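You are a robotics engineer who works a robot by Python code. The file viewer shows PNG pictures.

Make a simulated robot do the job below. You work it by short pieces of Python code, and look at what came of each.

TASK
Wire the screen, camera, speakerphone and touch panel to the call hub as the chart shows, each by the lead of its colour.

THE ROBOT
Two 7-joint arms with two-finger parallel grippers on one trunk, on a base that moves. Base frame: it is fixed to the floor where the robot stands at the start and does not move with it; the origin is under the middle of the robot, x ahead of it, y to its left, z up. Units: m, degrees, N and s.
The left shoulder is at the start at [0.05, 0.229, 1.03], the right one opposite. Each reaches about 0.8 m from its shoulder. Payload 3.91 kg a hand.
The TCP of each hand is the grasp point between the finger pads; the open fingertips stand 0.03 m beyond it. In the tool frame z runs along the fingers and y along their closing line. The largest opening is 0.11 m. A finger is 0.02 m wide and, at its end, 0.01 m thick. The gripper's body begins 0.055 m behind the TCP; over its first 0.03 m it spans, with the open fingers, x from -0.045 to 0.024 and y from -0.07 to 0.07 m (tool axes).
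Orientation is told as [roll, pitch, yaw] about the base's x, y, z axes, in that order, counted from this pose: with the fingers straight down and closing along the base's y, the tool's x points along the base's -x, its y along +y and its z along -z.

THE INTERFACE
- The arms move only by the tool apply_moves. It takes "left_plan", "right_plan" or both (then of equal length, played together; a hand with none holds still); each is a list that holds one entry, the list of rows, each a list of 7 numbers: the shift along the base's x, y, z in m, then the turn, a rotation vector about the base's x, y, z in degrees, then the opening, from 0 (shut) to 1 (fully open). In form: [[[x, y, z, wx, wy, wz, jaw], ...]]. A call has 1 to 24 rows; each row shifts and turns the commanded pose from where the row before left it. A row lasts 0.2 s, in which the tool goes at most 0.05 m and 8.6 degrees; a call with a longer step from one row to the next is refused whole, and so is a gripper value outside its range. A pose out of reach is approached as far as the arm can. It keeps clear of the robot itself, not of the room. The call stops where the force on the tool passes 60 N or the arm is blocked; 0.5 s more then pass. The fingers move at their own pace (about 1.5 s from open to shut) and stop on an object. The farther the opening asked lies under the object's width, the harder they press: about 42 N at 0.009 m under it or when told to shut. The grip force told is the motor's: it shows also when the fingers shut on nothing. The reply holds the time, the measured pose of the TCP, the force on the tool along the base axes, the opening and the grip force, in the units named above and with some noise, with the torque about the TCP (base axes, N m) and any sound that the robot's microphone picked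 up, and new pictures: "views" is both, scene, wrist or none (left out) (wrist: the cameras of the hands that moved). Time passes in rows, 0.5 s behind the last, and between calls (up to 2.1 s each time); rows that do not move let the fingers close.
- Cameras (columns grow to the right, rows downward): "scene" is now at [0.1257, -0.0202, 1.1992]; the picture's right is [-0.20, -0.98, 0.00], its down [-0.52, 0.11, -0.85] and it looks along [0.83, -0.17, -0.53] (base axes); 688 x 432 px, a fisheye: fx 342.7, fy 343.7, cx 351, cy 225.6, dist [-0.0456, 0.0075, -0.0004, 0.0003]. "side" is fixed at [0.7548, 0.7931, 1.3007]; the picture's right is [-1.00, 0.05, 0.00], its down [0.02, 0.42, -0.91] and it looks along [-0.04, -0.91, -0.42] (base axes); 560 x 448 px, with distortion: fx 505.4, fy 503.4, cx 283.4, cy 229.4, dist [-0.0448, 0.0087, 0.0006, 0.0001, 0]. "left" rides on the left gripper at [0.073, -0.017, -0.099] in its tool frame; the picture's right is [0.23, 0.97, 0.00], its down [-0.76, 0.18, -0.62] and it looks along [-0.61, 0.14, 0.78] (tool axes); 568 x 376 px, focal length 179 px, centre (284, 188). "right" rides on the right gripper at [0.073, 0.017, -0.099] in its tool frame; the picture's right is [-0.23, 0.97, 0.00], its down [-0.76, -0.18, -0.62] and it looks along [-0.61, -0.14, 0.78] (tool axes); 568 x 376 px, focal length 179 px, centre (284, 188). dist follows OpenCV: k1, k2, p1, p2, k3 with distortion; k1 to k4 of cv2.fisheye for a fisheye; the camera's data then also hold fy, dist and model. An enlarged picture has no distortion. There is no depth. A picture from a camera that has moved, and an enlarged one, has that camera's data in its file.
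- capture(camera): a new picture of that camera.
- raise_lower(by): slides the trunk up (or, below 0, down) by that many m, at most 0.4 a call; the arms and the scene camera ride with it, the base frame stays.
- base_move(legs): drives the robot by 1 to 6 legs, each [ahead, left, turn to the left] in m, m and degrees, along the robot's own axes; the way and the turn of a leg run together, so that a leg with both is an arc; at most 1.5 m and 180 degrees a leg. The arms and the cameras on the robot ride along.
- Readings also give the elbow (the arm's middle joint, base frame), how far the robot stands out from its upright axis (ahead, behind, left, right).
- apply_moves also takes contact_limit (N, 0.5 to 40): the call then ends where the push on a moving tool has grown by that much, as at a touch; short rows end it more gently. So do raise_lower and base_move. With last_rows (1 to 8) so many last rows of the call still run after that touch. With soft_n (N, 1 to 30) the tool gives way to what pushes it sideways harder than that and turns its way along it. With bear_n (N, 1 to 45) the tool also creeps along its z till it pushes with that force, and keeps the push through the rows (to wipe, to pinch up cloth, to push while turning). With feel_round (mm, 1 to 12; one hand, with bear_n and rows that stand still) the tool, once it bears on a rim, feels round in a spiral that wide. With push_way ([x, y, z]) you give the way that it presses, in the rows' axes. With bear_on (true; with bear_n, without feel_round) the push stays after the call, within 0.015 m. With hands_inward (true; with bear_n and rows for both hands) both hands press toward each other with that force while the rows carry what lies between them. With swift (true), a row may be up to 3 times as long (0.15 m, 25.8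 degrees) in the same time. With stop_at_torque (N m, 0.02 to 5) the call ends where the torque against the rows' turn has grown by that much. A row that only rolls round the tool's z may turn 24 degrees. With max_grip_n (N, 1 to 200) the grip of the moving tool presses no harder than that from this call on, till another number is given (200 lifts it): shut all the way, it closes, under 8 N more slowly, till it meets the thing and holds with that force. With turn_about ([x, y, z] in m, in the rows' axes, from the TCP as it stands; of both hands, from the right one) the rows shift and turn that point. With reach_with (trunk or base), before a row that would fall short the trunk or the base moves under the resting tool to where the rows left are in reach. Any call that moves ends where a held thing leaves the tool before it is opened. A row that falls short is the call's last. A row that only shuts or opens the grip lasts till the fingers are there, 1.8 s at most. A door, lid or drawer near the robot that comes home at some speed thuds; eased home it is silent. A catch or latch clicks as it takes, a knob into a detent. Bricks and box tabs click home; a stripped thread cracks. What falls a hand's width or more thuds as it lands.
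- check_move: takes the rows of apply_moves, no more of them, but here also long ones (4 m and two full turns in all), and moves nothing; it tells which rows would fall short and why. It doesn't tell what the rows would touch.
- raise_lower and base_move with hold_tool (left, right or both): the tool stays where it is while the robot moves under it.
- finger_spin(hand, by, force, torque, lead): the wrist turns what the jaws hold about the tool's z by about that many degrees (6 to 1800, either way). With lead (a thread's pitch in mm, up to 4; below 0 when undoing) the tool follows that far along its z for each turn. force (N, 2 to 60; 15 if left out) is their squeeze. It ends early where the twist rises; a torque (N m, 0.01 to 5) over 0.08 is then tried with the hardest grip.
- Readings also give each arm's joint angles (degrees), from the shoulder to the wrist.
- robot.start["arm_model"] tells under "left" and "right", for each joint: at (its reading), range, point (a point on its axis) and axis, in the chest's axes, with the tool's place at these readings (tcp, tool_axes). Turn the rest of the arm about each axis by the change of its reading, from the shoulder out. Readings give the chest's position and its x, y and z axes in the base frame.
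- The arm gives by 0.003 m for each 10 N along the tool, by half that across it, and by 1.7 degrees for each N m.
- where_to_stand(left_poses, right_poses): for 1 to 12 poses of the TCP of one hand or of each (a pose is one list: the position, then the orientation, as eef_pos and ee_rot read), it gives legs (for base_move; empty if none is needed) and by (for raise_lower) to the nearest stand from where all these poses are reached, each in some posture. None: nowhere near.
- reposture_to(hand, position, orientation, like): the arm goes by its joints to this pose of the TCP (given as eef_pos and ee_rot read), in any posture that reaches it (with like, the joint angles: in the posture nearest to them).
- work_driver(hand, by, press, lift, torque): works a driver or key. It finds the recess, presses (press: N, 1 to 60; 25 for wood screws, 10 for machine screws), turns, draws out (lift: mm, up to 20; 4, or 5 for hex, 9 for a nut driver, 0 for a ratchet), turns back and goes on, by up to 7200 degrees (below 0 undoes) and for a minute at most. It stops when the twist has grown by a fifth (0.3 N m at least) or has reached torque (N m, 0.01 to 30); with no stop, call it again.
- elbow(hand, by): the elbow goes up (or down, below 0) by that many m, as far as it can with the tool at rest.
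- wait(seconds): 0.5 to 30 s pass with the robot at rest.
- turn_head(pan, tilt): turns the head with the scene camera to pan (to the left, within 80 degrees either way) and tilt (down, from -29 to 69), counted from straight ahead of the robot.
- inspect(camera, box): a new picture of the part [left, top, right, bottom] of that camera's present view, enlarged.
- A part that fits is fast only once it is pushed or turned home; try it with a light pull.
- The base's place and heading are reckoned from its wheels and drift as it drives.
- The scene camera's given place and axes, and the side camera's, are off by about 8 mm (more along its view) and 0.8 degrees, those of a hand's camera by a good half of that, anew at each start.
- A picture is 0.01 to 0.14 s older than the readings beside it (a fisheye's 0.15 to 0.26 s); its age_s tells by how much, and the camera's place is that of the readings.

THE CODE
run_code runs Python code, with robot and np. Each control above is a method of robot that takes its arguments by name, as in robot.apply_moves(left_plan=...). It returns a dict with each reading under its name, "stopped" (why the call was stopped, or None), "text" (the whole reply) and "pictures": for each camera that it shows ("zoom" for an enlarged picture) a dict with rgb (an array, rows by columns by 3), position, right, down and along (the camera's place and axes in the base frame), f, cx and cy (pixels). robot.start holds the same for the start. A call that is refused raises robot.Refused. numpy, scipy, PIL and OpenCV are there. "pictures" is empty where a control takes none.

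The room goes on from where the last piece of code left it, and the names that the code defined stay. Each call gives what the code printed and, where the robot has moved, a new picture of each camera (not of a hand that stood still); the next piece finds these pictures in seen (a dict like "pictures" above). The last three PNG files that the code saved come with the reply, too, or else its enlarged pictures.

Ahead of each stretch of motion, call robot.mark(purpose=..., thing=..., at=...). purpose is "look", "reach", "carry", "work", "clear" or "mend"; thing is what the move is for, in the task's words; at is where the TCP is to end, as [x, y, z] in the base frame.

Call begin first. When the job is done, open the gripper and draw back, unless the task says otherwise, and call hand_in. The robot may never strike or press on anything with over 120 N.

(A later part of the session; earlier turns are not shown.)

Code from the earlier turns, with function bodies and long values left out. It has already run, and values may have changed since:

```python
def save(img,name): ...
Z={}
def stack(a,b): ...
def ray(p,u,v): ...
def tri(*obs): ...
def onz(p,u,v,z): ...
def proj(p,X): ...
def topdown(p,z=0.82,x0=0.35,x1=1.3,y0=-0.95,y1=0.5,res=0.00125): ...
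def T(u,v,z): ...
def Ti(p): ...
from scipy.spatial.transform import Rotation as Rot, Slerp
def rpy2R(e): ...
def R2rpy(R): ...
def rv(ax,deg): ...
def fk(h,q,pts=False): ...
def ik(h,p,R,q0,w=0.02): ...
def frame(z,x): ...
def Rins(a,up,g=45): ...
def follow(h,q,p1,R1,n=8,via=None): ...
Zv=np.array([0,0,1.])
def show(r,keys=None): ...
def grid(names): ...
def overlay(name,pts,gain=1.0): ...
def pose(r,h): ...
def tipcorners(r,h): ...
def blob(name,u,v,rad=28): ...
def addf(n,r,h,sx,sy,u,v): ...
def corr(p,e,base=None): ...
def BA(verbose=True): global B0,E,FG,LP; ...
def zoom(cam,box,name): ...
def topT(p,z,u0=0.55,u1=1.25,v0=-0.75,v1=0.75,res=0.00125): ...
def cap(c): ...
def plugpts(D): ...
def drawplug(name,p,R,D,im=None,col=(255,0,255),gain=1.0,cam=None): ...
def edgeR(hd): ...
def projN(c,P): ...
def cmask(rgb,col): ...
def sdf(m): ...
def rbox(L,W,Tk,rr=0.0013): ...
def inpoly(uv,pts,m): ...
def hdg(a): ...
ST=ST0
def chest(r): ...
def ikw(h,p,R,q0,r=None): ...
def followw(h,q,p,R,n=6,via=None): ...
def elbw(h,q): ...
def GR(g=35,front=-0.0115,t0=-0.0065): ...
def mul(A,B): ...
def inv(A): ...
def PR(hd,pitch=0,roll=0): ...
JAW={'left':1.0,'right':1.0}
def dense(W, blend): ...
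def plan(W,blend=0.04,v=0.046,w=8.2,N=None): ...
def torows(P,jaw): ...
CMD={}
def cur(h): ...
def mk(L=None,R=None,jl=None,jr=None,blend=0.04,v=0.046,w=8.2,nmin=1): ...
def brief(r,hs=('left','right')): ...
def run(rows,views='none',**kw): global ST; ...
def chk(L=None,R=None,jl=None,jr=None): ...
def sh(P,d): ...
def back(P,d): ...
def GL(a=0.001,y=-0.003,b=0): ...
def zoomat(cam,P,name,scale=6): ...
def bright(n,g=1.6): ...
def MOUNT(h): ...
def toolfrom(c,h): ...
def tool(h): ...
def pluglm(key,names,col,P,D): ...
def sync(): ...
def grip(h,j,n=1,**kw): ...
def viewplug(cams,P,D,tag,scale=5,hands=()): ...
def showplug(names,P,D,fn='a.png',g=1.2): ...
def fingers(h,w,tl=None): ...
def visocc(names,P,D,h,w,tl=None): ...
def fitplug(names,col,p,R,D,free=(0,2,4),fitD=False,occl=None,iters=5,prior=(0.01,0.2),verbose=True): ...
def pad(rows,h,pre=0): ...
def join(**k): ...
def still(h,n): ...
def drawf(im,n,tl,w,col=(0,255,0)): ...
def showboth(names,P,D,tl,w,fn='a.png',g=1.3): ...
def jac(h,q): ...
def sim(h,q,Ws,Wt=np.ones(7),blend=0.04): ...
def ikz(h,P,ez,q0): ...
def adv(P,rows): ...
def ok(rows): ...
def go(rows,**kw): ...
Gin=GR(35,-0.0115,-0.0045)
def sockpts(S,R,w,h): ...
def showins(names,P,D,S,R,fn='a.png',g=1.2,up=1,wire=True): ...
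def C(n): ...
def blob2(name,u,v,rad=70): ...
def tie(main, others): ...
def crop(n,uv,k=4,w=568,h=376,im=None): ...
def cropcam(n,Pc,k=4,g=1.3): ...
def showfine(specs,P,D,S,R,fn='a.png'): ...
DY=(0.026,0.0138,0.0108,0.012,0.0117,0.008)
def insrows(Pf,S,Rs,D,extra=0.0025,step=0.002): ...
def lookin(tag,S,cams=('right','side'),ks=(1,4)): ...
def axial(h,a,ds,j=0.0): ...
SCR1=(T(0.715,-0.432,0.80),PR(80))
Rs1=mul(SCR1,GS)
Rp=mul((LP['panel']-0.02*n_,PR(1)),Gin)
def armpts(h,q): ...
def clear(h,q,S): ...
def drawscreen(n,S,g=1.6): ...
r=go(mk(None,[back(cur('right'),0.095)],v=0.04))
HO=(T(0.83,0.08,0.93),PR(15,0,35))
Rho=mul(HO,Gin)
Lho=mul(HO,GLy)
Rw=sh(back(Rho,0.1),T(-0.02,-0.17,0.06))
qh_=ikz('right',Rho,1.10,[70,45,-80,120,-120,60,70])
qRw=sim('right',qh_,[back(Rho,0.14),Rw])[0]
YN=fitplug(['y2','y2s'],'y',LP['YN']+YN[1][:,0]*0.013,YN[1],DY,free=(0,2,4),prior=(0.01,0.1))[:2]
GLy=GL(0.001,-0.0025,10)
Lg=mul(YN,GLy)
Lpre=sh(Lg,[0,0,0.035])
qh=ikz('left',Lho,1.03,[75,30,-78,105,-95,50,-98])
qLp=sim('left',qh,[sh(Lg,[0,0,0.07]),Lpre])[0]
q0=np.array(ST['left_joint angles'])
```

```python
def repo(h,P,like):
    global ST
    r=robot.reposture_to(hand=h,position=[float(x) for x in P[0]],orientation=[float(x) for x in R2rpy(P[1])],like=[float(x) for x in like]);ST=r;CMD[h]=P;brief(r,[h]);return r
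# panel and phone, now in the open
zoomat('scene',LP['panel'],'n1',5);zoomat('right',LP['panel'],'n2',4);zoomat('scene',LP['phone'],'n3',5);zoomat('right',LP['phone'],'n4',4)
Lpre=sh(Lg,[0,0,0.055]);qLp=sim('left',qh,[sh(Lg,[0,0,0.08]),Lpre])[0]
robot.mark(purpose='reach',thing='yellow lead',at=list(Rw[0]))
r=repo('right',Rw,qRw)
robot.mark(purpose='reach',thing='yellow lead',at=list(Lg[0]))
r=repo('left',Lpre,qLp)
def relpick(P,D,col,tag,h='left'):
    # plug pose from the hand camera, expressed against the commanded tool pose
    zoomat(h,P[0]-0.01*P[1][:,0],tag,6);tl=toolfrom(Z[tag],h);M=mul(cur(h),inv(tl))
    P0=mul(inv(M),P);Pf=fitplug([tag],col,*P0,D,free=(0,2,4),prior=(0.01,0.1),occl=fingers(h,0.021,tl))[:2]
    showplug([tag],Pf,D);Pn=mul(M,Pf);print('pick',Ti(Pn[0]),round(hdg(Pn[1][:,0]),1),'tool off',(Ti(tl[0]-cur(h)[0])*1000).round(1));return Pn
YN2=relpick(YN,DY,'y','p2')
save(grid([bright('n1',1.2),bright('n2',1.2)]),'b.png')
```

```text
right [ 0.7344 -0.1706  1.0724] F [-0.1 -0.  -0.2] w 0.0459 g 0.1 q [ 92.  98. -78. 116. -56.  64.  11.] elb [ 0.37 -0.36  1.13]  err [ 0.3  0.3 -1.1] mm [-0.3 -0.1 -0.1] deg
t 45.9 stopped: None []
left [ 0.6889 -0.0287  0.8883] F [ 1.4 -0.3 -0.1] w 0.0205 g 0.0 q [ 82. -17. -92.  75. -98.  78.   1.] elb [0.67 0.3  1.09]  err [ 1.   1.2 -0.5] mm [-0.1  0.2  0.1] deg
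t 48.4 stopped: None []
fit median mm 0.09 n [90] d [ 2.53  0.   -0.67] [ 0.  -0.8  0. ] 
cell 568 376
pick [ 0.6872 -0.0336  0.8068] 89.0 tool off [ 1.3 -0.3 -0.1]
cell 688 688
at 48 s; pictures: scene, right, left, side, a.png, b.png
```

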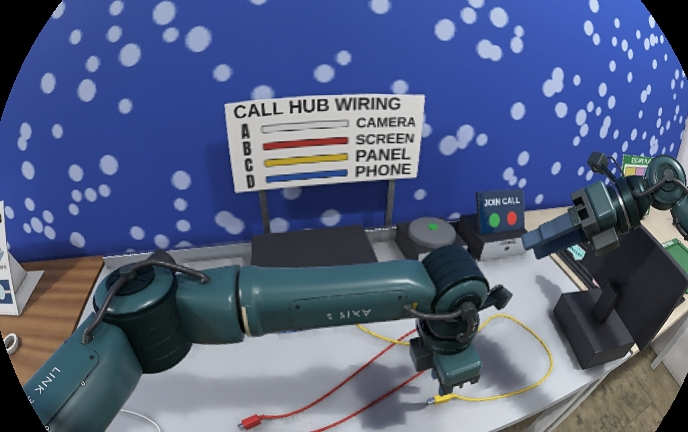

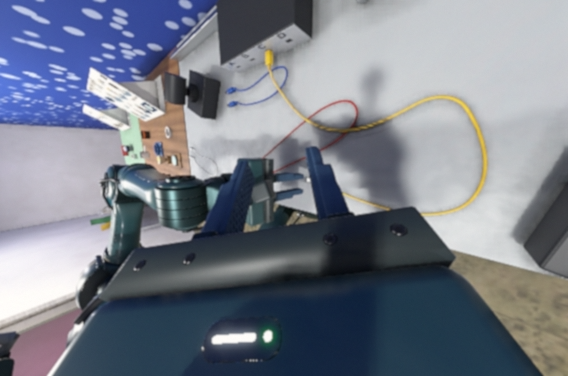

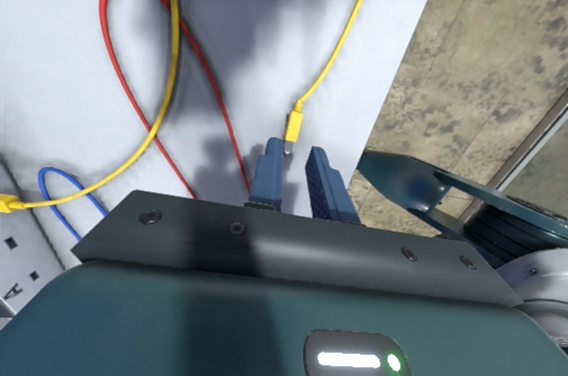

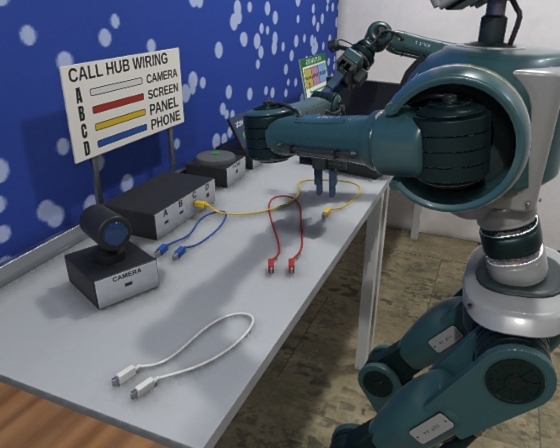

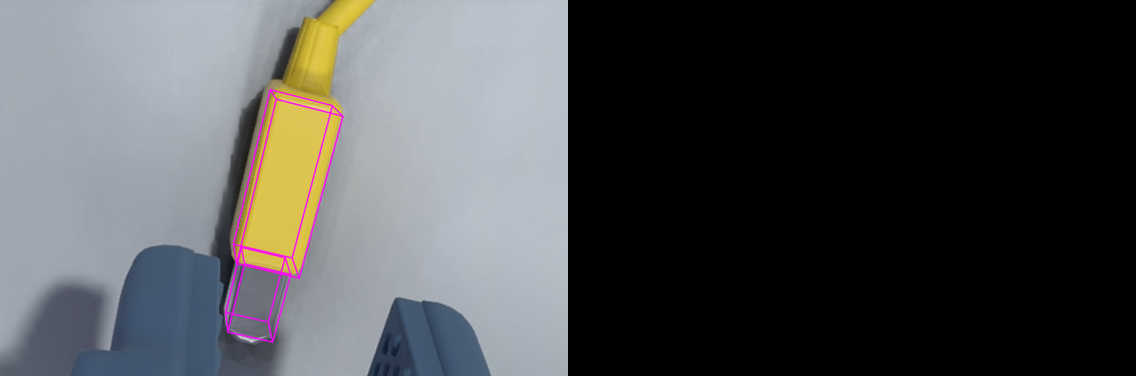

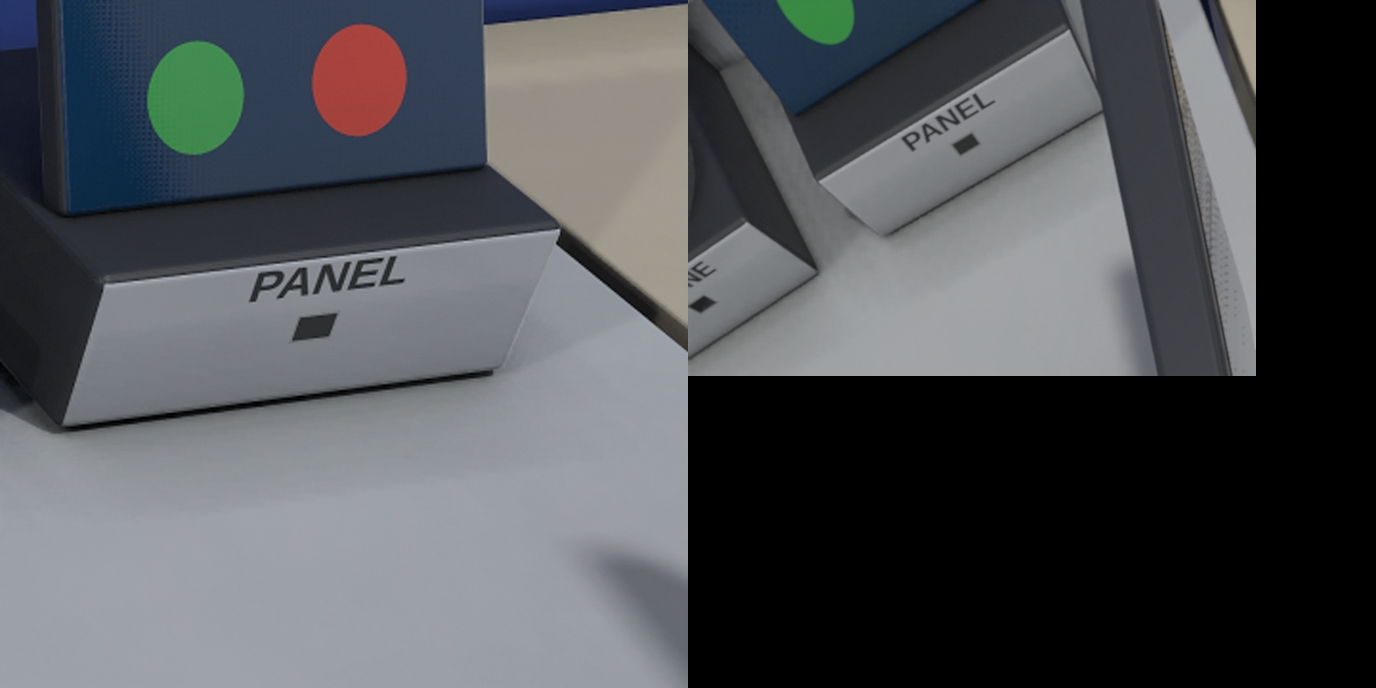

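```python
DY=(0.027,0.0138,0.0108,0.012,0.0117,0.008)
YN2=relpick(YN,DY,'y','p2')
Lg=mul(YN2,GLy)
HO=(T(0.82,0.02,0.93),PR(15,0,35));Lho=mul(HO,GLy);Gin=GR(35,-0.012,-0.006);Rho=mul(HO,Gin)
a=sim('left',ST['left_joint angles'],[Lg,sh(Lg,[0,0,0.05]),Lho]);b=sim('right',ST['right_joint angles'],[back(Rho,.12),Rho]);print(a,b)
print(sim('right',b[0],[sh(Rp,T(-0.05,0.08,0.04)),Rp]))
def pick(Pp,G,thing,h='left',j=None):
    Lg=mul(Pp,G);robot.mark(purpose='reach',thing=thing,at=list(Lg[0]))
    d=cur(h)[0][2]-Lg[0][2]
    rows=mk(**{'L' if h=='left' else 'R':[sh(Lg,[0,0,min(0.022,d*0.6)]),Lg]},blend=0.01,v=0.018)
    r=go(rows)
    if r['stopped'] or np.linalg.norm(r[h+'_force'])>4: raise RuntimeError('touch')
    return grip(h,0.0)
def present(HO,G,Gi,D,thing,tag,via=(),jr=0.22,lift=0.05):
    Lho=mul(HO,G);Rho=mul(HO,Gi);robot.mark(purpose='carry',thing=thing,at=list(Lho[0]))
    r=go(mk([sh(cur('left'),[0,0,lift])]+list(via)+[Lho],[back(Rho,0.12),back(Rho,0.035)],jr=jr,blend=0.05))
    ns=viewplug(['left','right'],HO,D,tag,6);return ns
def relhand(ns,HO,G,D,col,wl,wr):
    # both hand cameras put on their commanded poses
    for n,h in zip(ns,('left','right')):
        tl=toolfrom(Z[n],h);M=mul(cur(h),inv(tl));q=Z[n];q['position']=M[0]+M[1]@q['position']
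        for k in('right','down','along'): q[k]=M[1]@q[k]
    oc=fingers('left',wl,cur('left'))+fingers('right',wr,cur('right'))
    Pf=fitplug(ns,col,*HO,D,free=range(6),occl=oc,prior=(0.002,0.0015,0.001,0.01,0.01,0.03))[:2]
    showplug(ns,Pf,D);return Pf
pick(YN2,GLy,'yellow lead')
ns=present(HO,GLy,Gin,DY,'yellow lead','h3')
Pf=relhand(ns,HO,GLy,DY,'y',0.0107,0.0242)
```

```text
fit median mm 0.11 n [91] d [ 2.5   0.   -0.65] [ 0.   -0.94  0.  ] 
cell 568 376
pick [ 0.6872 -0.0336  0.8068] 88.9 tool off [ 1.3 -0.3 -0.1]
(array([  73.0253,   14.1691,  -80.902 ,   83.3443,  -81.5376,   41.6843, -114.2989]), np.float64(6.384597972536042), np.float64(40.205534886976935)) (array([ 80.4484,  71.8339, -90.9794, 122.7639, -94.9254,  35.3917,  46.5842]), np.float64(15.522092054847803), np.float64(35.39165735776974))
(array([ 74.5516,  60.5711, -89.9339,  52.7196, -80.2354,  40.3143, -12.9365]), np.float64(21.236140048610622), np.float64(35.39165746297207))
left [ 0.6873 -0.0268  0.8334] F [-0.7  0.1  0.6] w 0.0205 g 0.1 q [  76.  -17.  -97.   72. -101.   73.   -1.] elb [0.67 0.3  1.06]  err [-0.   0.6 -0.4] mm [0.1 0.1 0.2] deg
t 49.8 stopped: None ["left joints allow a turn about the tool's z of: [170.0, -180.0]"]
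left [ 0.6872 -0.0268  0.8333] F [-0.2  0.1  0.3] w 0.0104 g 42.0 q [  76.  -17.  -97.   72. -102.   73.   -1.] elb [0.67 0.3  1.06]  err [-0.2  0.7 -0.5] mm [0.1 0.1 0.2] deg
t 50.6 stopped: None ["left joints allow a turn about the tool's z of: [170.0, -180.0]"]
left [0.8188 0.0448 0.9441] F [ 0.3  0.4 -0.9] w 0.0104 g 41.9 q [  73.   14.  -80.   84.  -82.   42. -113.] elb [0.68 0.47 1.04]  err [-1.5  1.8 -1.4] mm [-0.2  0.2  0.2] deg
right [ 0.7701 -0.022   0.9685] F [ 0.2  0.9 -0.9] w 0.0239 g 0.1 q [ 80.  78. -86. 126. -89.  39.  42.] elb [ 0.47 -0.35  1.11]  err [-1.4 -1.  -0.2] mm [-0.2 -0.2 -0.1] deg
t 53.9 stopped: None ["left joints allow a turn about the tool's z of: [50.0, -360.0]", "right joints allow a turn about the tool's z of: [130.0, -210.0]"]
fit median mm 0.16 n [67, 74] d [-0.1   1.04 -0.08] [0.26 0.08 0.09] 
cell 568 376
at 54 s; pictures: scene, right, left, side, a.png
```

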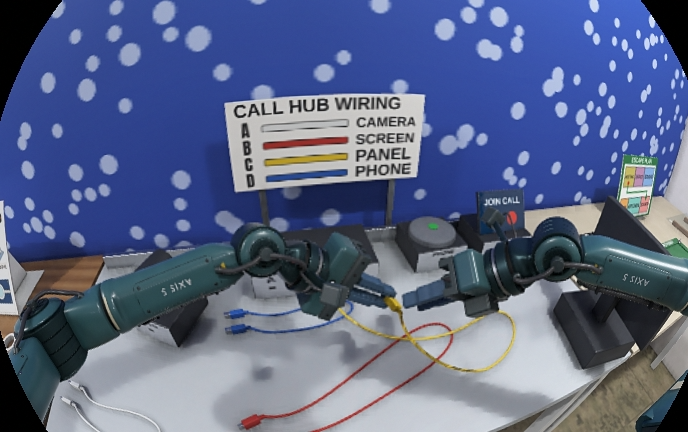

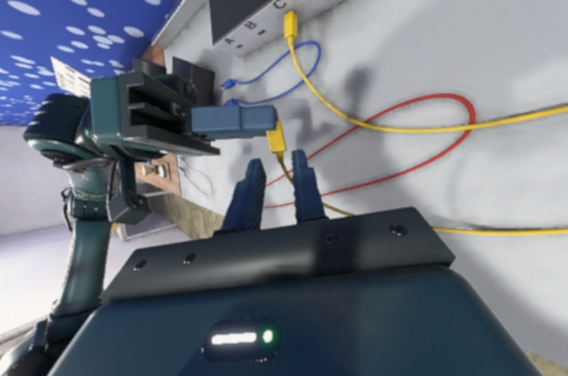

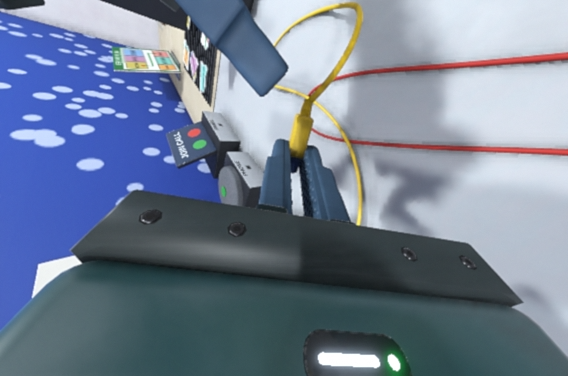

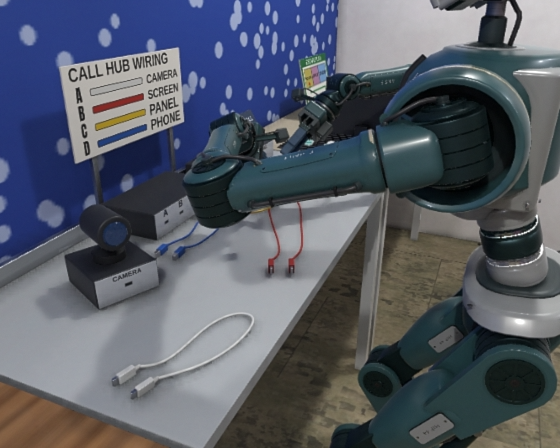

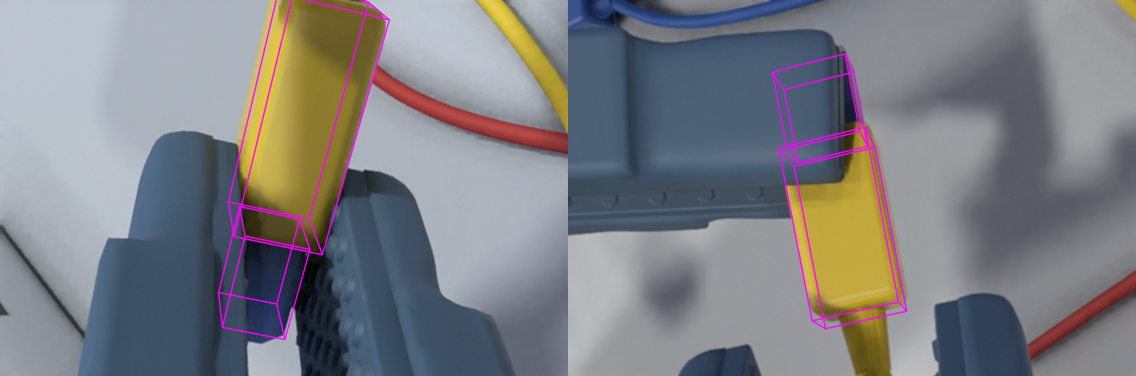

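```python
def oncmd(n,h):
    tl=toolfrom(Z[n],h);M=mul(cur(h),inv(tl));q=Z[n];q['position']=M[0]+M[1]@q['position']
    for k in('right','down','along'): q[k]=M[1]@q[k]
zoom('left',[225,55,345,134],'h3x');oncmd('h3x','left')
zoom('right',[215,95,335,174],'h3y');oncmd('h3y','right')
im=drawf(drawplug('h3x',*Pf,DY,gain=1.2),'h3x',cur('right'),0.0242);im2=drawf(drawplug('h3y',*Pf,DY,gain=1.2),'h3y',cur('left'),0.0104)
save(np.hstack([im,im2]),'a.png')
```

```text
at 54 s; pictures: a.png
```

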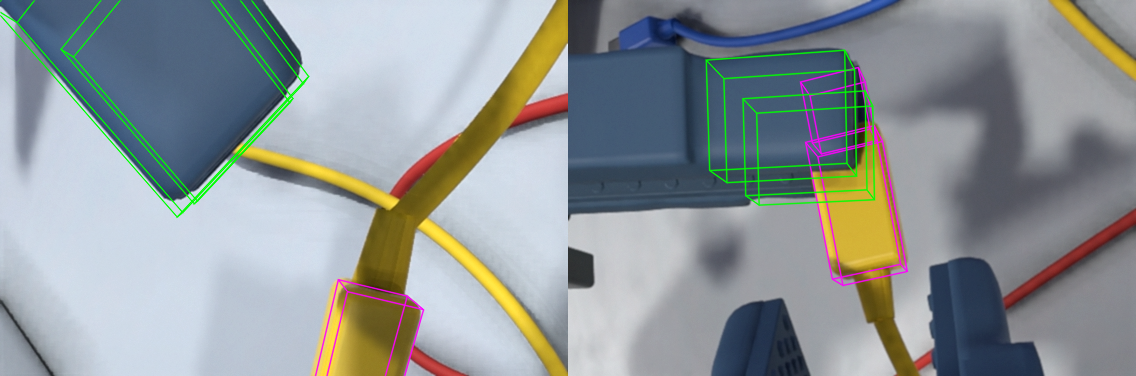

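```python
S,e=tri((C('n1'),*blob2('n1',314,327,40)),(C('n2'),*blob2('n2',277,144,25)),(C('l2'),88,155));print('panel',Ti(S),e);LP['panel']=S
def facehd(n,p1,p2,z):
    a=onz(C(n),*p1,z);b=onz(C(n),*p2,z);return hdg(np.cross(a-b,Zv))
print(facehd('n1',(105,285),(559,230),0.8587),facehd('n2',(131,183),(380,29),0.8587),facehd('n1',(63,426),(504,366),0.803))
print('phone hd',facehd('s2',(169,390),(463,343),0.8585),facehd('s2',(155,495),(437,449),0.803),facehd('l2',(478,244),(272,215),0.8585))
DB=DY
zoomat('scene',T(0.92,0.28,0.807),'b1',6)
BN=fitplug(['s4','l1','r1','b1'],'b',T(0.898,0.2885,0.8068),edgeR(-25.5+92),DB,free=(0,1,2,4));BF=fitplug(['s4','l1','r1','b1'],'b',T(0.937,0.293,0.8068),edgeR(-25.5+92),DB,free=(0,1,2,4))
BN=BN[:2];BF=BF[:2];print(Ti(BN[0]),hdg(BN[1][:,0]),Ti(BF[0]),hdg(BF[1][:,0]))
def take(Pf,Gi,thing):
    Rho=mul(Pf,Gi);robot.mark(purpose='reach',thing=thing,at=list(Rho[0]))
    r=go(mk(None,[back(Rho,0.018),Rho],blend=0.008,v=0.015))
    if r['stopped'] or np.linalg.norm(r['right_force'])>4: raise RuntimeError('touch')
    r=grip('right',0.0);print('left F',r['left_force']);return r
Pf2=(Pf[0]+Pf[1]@np.array([0.001,-0.0003,0]),HO[1])
r=take(Pf2,Gin,'yellow lead')
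ns=viewplug(['left','right'],Pf2,DY,'h4',6);Z['ob1']=dict(rgb=drawplug('b1',*BN,DB,im=drawplug('b1',*BF,DB)));save(grid(ns),'a.png');save(Z['ob1']['rgb'],'b.png')
```

```text
n1 blob 862 314.1 326.7
n2 blob 305 277.6 143.8
panel [ 1.0048 -0.3612  0.8336] [0.0005, 0.0014, 0.0011]
0.6882590981814579 1.0515431253846779 0.9573162013565771
phone hd 3.6951603297764057 2.924688154788725 3.4109508512302398
fit median mm 0.33 n [89, 48, 50, 89] d [-0.46 -0.4  -2.26] [0.   3.84 0.  ] 
fit median mm 0.27 n [86, 42, 48, 87] d [-0.42 -0.03 -1.66] [0.   4.25 0.  ] 
[0.8958 0.288  0.8064] 95.84368966186908 [0.9354 0.2925 0.8068] 96.24650867246078
right [0.7873 0.001  0.9458] F [0.3 0.4 0.5] w 0.0239 g 0.1 q [ 78.  72. -88. 123. -96.  37.  47.] elb [ 0.5  -0.33  1.1 ]  err [-0.1  0.1  0.2] mm [-0.3 -0.  -0.2] deg
t 55.0 stopped: None ["right joints allow a turn about the tool's z of: [120.0, -220.0]"]
right [0.7875 0.0011 0.9459] F [0.6 1.5 0.5] w 0.0135 g 42.3 q [ 78.  72. -88. 123. -96.  37.  48.] elb [ 0.5  -0.33  1.1 ]  err [0.2 0.3 0.3] mm [-0.2  0.  -0.3] deg
t 55.9 stopped: None ["right joints allow a turn about the tool's z of: [120.0, -220.0]"]
left F [-0.1, 0.2, -0.6]
cell 568 376
at 56 s; pictures: scene, right, side, a.png, b.png
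```

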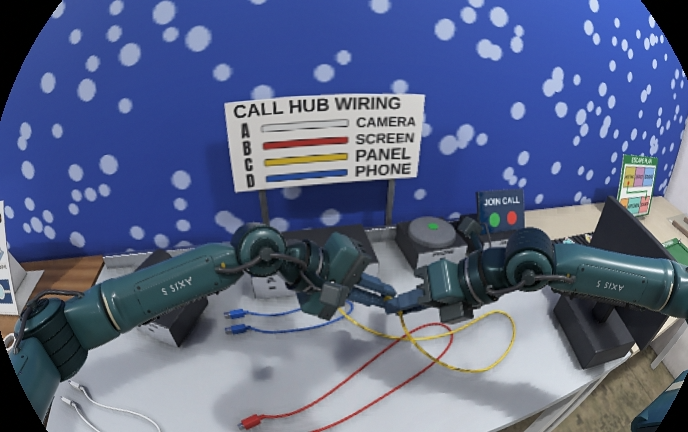

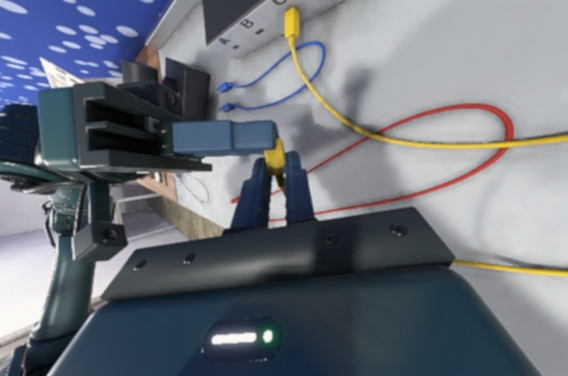

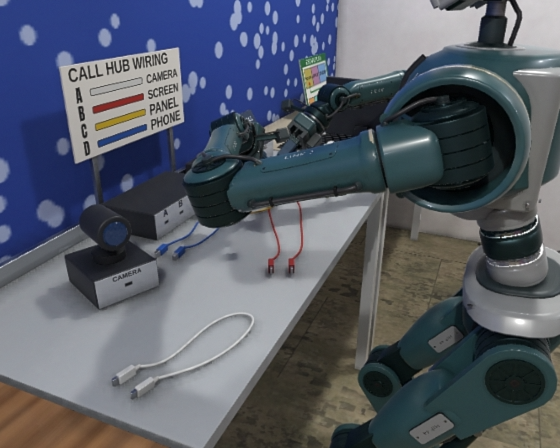

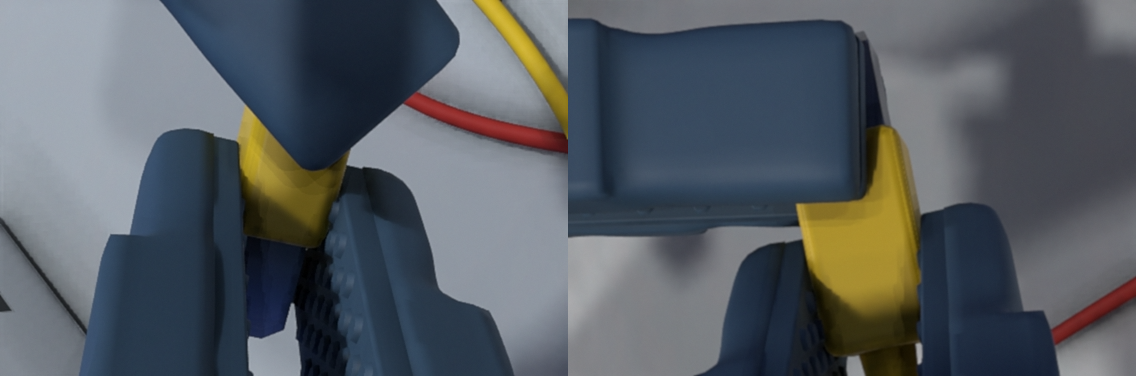

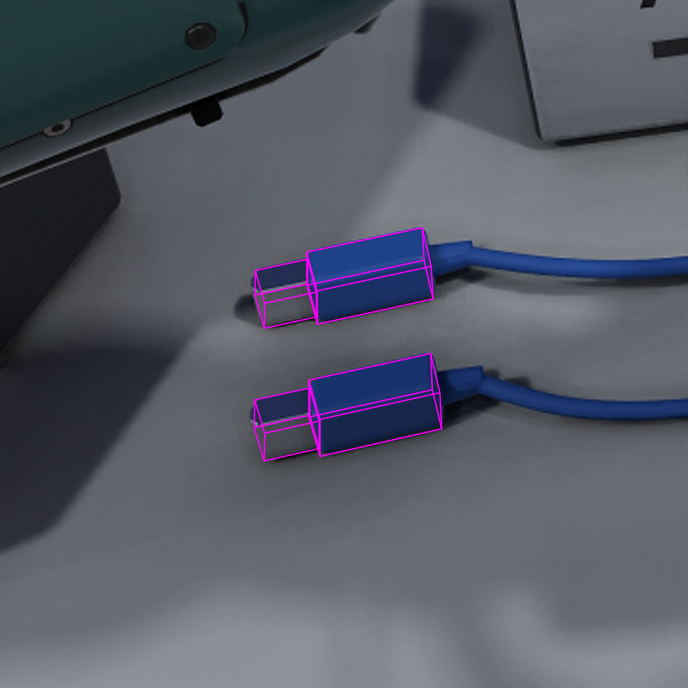

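```python
def simall(h,q,Ws,blend=0.04,S=None):
    out=[];Dn,_=dense([cur(h)]+Ws,blend);mm=999;j6=999;cl=9
    for P_ in Dn[10::10]+[Dn[-1]]:
        q,m,j=sim(h,q,[P_]);mm=min(mm,m);j6=min(j6,j)
        if S is not None: cl=min(cl,min(clear(h,q,S)))
    print(h,'end q',q.round(),'margin',round(mm),'j6min',round(j6),'screen clearance',cl,'elbow',elbw(h,q).round(2));return q
def deliver(S,hd,D,Gi,Lw,thing,rvia,jl=0.19,gap=0.010,delay=3,blend=0.04,lback=0.06,Scr=None):
    Rs=PR(hd);Rin=mul((S-(D[3]+gap)*Rs[:,0],Rs),Gi)
    WL=[back(cur('left'),lback)]+Lw;WR=[(Rin[0]+T(*v),Rin[1]) for v in rvia]+[Rin]
    simall('left',ST['left_joint angles'],WL,blend);simall('right',ST['right_joint angles'],WR,blend,Scr)
    j0=JAW['left'];JAW['left']=jl
    a=mk(WL,blend=blend)['left'];b=mk(None,WR,blend=blend,nmin=len(a)-delay)['right'];rows=join(left=a,right=still('right',delay)+b)
    JAW['left']=j0
    if not ok(rows): raise RuntimeError('not in reach')
    robot.mark(purpose='carry',thing=thing,at=list(Rin[0]))
    grip('left',jl);return run(rows),Rs
GLb=GL(0.001,-0.0028,5)
Lg=mul(BN,GLb);Lpre=sh(Lg,[0,0,0.04])
r,Rs=deliver(LP['panel'],0.9,DY,Gin,[sh(Lg,T(-0.02,-0.03,0.11)),Lpre],'yellow lead',[(-0.045,0.04,0.035)],Scr=SCR1)
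def lookpre(tag,S,Gi,D,Rs,cams=('right','side','scene')):
    P=mul(cur('right'),inv(Gi));ns=viewplug(cams,sh(P,0.02*P[1][:,0]),D,tag,6);oncmd(tag+'right','right')
    showins(ns,P,D,S,Rs,wire=False)
    for n in ns: print(n,'socket at',proj(C(n),S).round())
    return P,ns
P,ns=lookpre('i5',LP['panel'],Gin,DY,Rs)
```

```text
left end q [ 87.  22. -98.  70. -87.  77. -38.] margin 35 j6min 42 screen clearance 9 elbow [0.68 0.51 1.11]
right end q [ 73.  61. -87.  54. -83.  41. -11.] margin 21 j6min 37 screen clearance 0.025 elbow [ 0.55 -0.31  1.08]
left [0.8202 0.0412 0.9453] F [0.2 0.1 0.1] w 0.0207 g 0.0 q [  73.   14.  -80.   84.  -82.   42. -114.] elb [0.68 0.47 1.04]  err [-0.1 -1.8 -0.2] mm [-0.   0.2  0. ] deg
t 56.4 stopped: None ["left joints allow a turn about the tool's z of: [50.0, -360.0]"]
left [0.8934 0.2913 0.8716] F [-0.1  1.1 -1. ] w 0.0207 g 0.1 q [ 86.  23. -97.  70. -87.  77. -38.] elb [0.68 0.51 1.11]  err [-2.  -0.3 -1.9] mm [-0.   0.1 -0.3] deg
right [ 0.9447 -0.3607  0.8512] F [ 0.6  0.2 -0.7] w 0.0135 g 41.6 q [ 74.  62. -88.  55. -84.  41. -10.] elb [ 0.55 -0.31  1.08]  err [-0.7  1.4 -1. ] mm [-0.2  0.1 -0.2] deg
t 60.1 stopped: None ["left joints allow a turn about the tool's z of: [130.0, -210.0]", "right joints allow a turn about the tool's z of: [180.0, -160.0]"]
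cell 688 688
i5right socket at [252. 123.]
i5side socket at [268. 223.]
i5scene socket at [307. 322.]
at 60 s; pictures: scene, right, left, side, a.png
```

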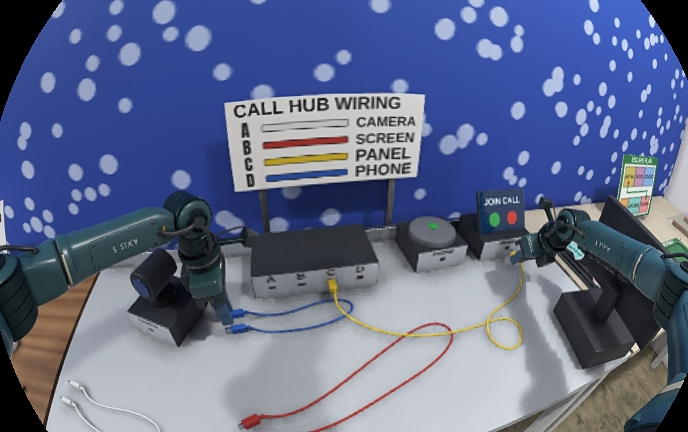

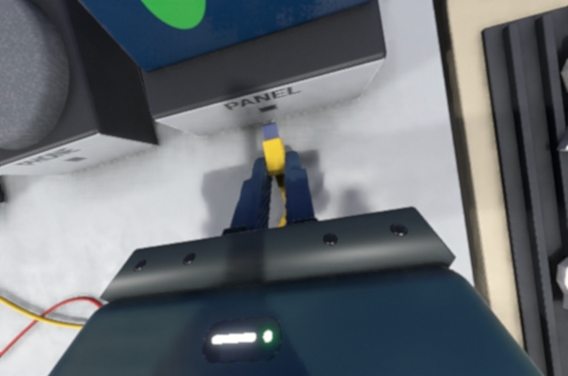

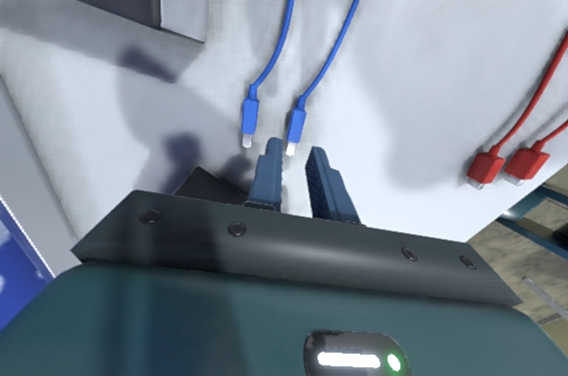

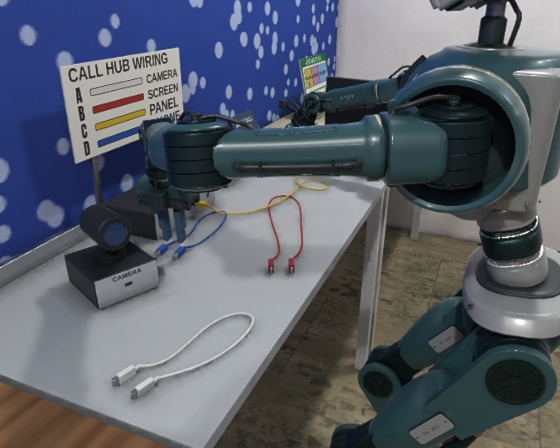

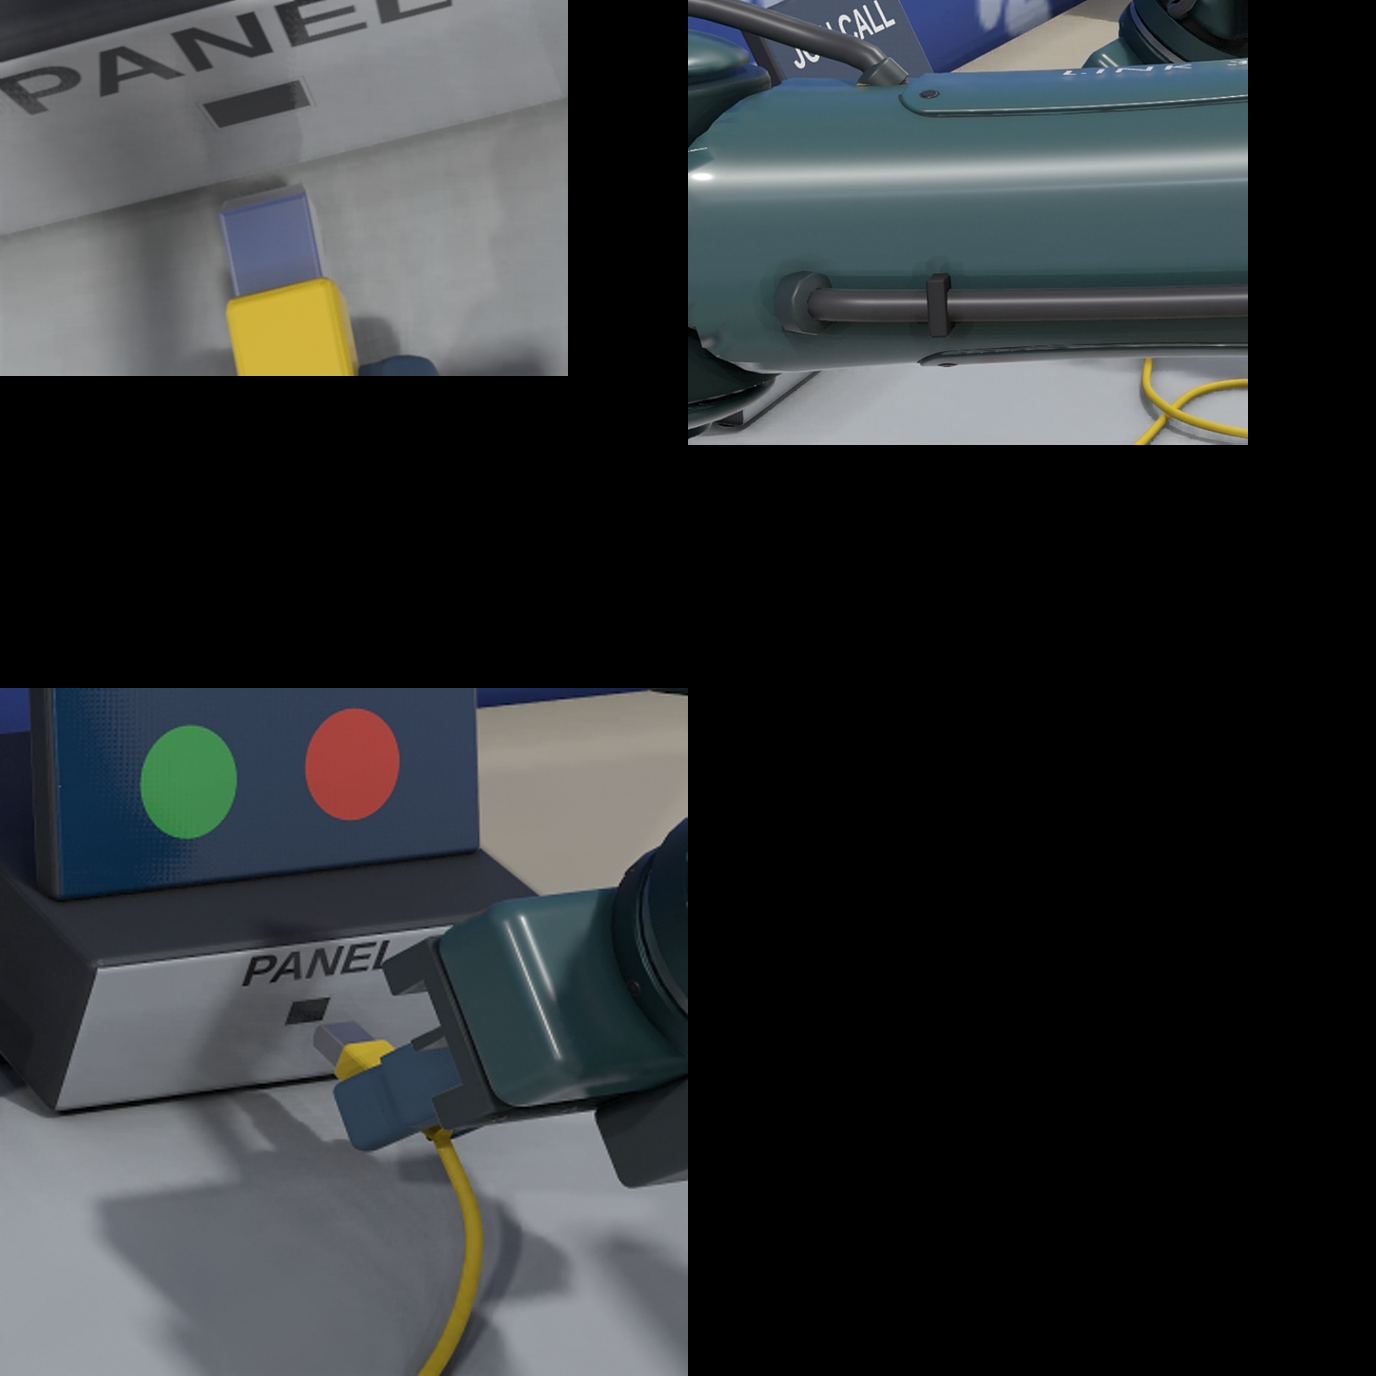

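```python
def measure(tag,P,D,Rs,col,uvr,other,uvo,w,k=4):
    S=tie((tag+'right',*blob2(tag+'right',*uvr)),[(tag+other,*blob2(tag+other,*uvo,30))])
    Pf=fitplug([tag+'right',tag+other],col,*P,D,free=range(6),occl=fingers('right',w,cur('right')),prior=(0.003,0.0005,0.003,0.005,0.02,0.005))[:2]
    print('plug in socket frame',(Rs.T@(Pf[0]-S)*1000).round(2),np.degrees(Rot.from_matrix(Rs.T@Pf[1]).as_rotvec()).round(2))
    showfine([(tag+'right',1),(tag+other,k)],Pf,D,S,Rs);return S,Pf
S,Pf=measure('i5',P,DY,Rs,'y',(256,104),'scene',(307,323),0.0135,3.5)
```

```text
i5right blob 2621 255.6 104.1
i5scene blob 838 306.5 322.9
socket [ 1.0076 -0.3619  0.8324] shifts [array([1.4, 0.1, 0.6])]
fit median mm 0.16 n [55, 29] d [-0.86  0.16  1.42] [ 0.01 -0.16 -0.01] 
plug in socket frame [-25.65   0.93   2.65] [ 0.01 -0.16 -0.01]
cell 568 376
at 60 s; pictures: a.png
```

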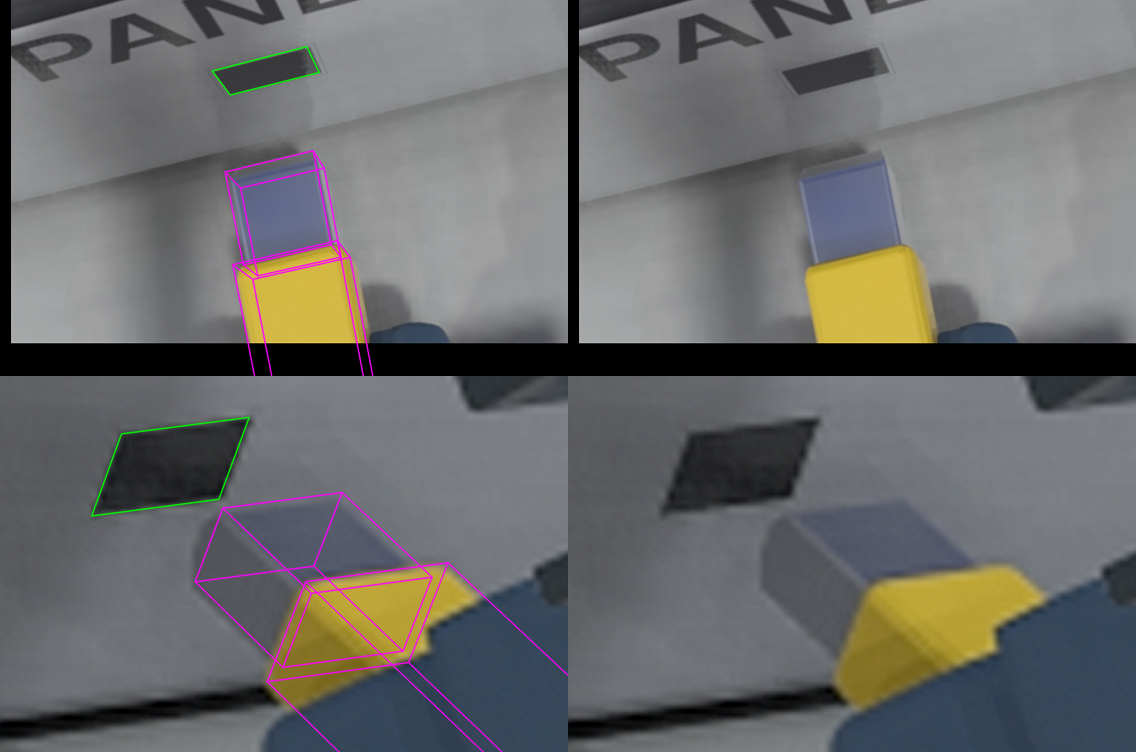

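```python
def insert(Pf,S,Rs,D,thing,tag,cams=('right','side'),extra=0.003,limit=14,ks=(1,4)):
    rows={'right':insrows(Pf,S,Rs,D,extra)};start=cur('right')
    robot.mark(purpose='work',thing=thing,at=list(adv(start,rows['right'])[0]))
    r=go(rows,contact_limit=limit)
    print('moved',(Rs.T@(np.array(r['right_eef_pos'])-start[0])*1000).round(1),'F',(Rs.T@np.array(r['right_force'])).round(1),r['right_moment'])
    return r
def tug(Rs,thing,ds=(-0.002,-0.002,-0.0015,0,0)):
    robot.mark(purpose='work',thing=thing,at=list(cur('right')[0]+sum(ds)*Rs[:,0]))
    r=run(axial('right',Rs[:,0],ds));print('pull F',(Rs.T@np.array(r['right_force'])).round(1));return r
Pf=(Pf[0]-0.0002*Zv,Pf[1])
r=insert(Pf,S,Rs,DY,'yellow lead','i6')
if 'snap' in r['text'] and not r['stopped']: r=tug(Rs,'yellow lead')
lookin('i6',S,('right','scene'))
```

```text
right [ 0.9716 -0.3615  0.8511] F [-9.2  3.9  1.4] w 0.0135 g 42.6 q [ 73.  54. -86.  43. -80.  44. -18.] elb [ 0.58 -0.29  1.08]  err [-2.5  1.1  1.4] mm [0.1 0.6 0.2] deg
t 63.1 stopped: None ["right joints allow a turn about the tool's z of: [190.0, -150.0]", 'heard: snap']
moved [26.2  0.2 -1.1] F [-9.1  4.1  1.4] [0.08, 0.1, 0.18]
right [ 0.9714 -0.3612  0.8506] F [5.9 0.4 0.9] w 0.0135 g 42.7 q [ 73.  55. -86.  45. -80.  42. -16.] elb [ 0.58 -0.29  1.08]  err [2.8 1.5 0.9] mm [-0.1 -0.1 -0.2] deg
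t 64.1 stopped: None ["right joints allow a turn about the tool's z of: [190.0, -150.0]"]
pull F [5.9 0.3 0.9]
cell 568 376
at 64 s; pictures: scene, right, side, a.png
```

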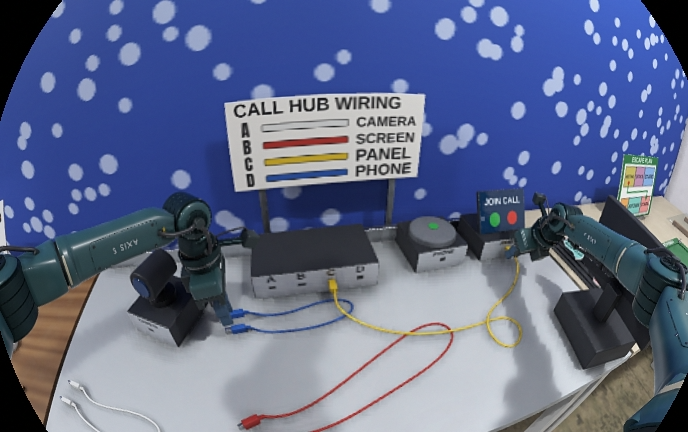

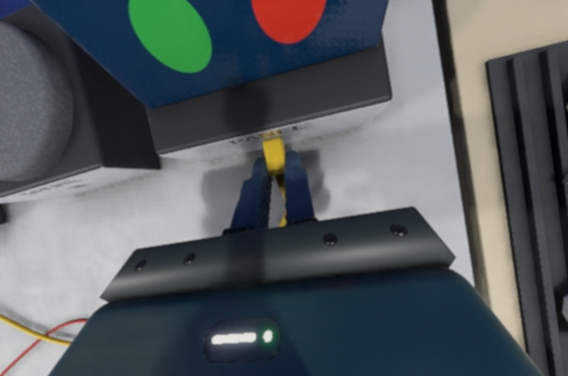

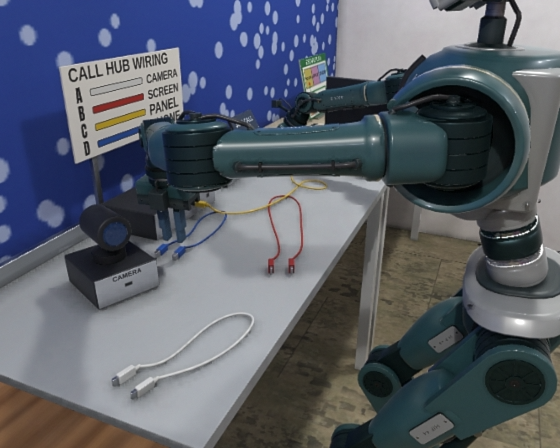

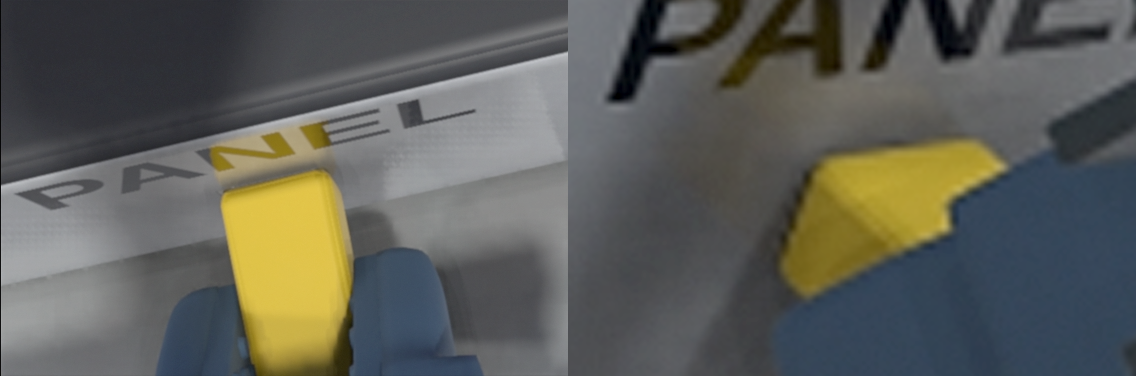

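```python
zoom('scene',[445,245,565,365],'c1');zoom('side',[255,160,345,215],'c2')
save(grid([bright('c1',1.1),bright('c2',1.1)]),'a.png')
save(np.vstack([topT(cap('scene'),0.802,u0=0.6,u1=1.1,v0=-0.6,v1=0.3,res=0.0008),topT(cap('side'),0.802,u0=0.6,u1=1.1,v0=-0.6,v1=0.3,res=0.0008)]),'b.png')
```

```text
cell 688 688
at 64 s; pictures: a.png, b.png
```

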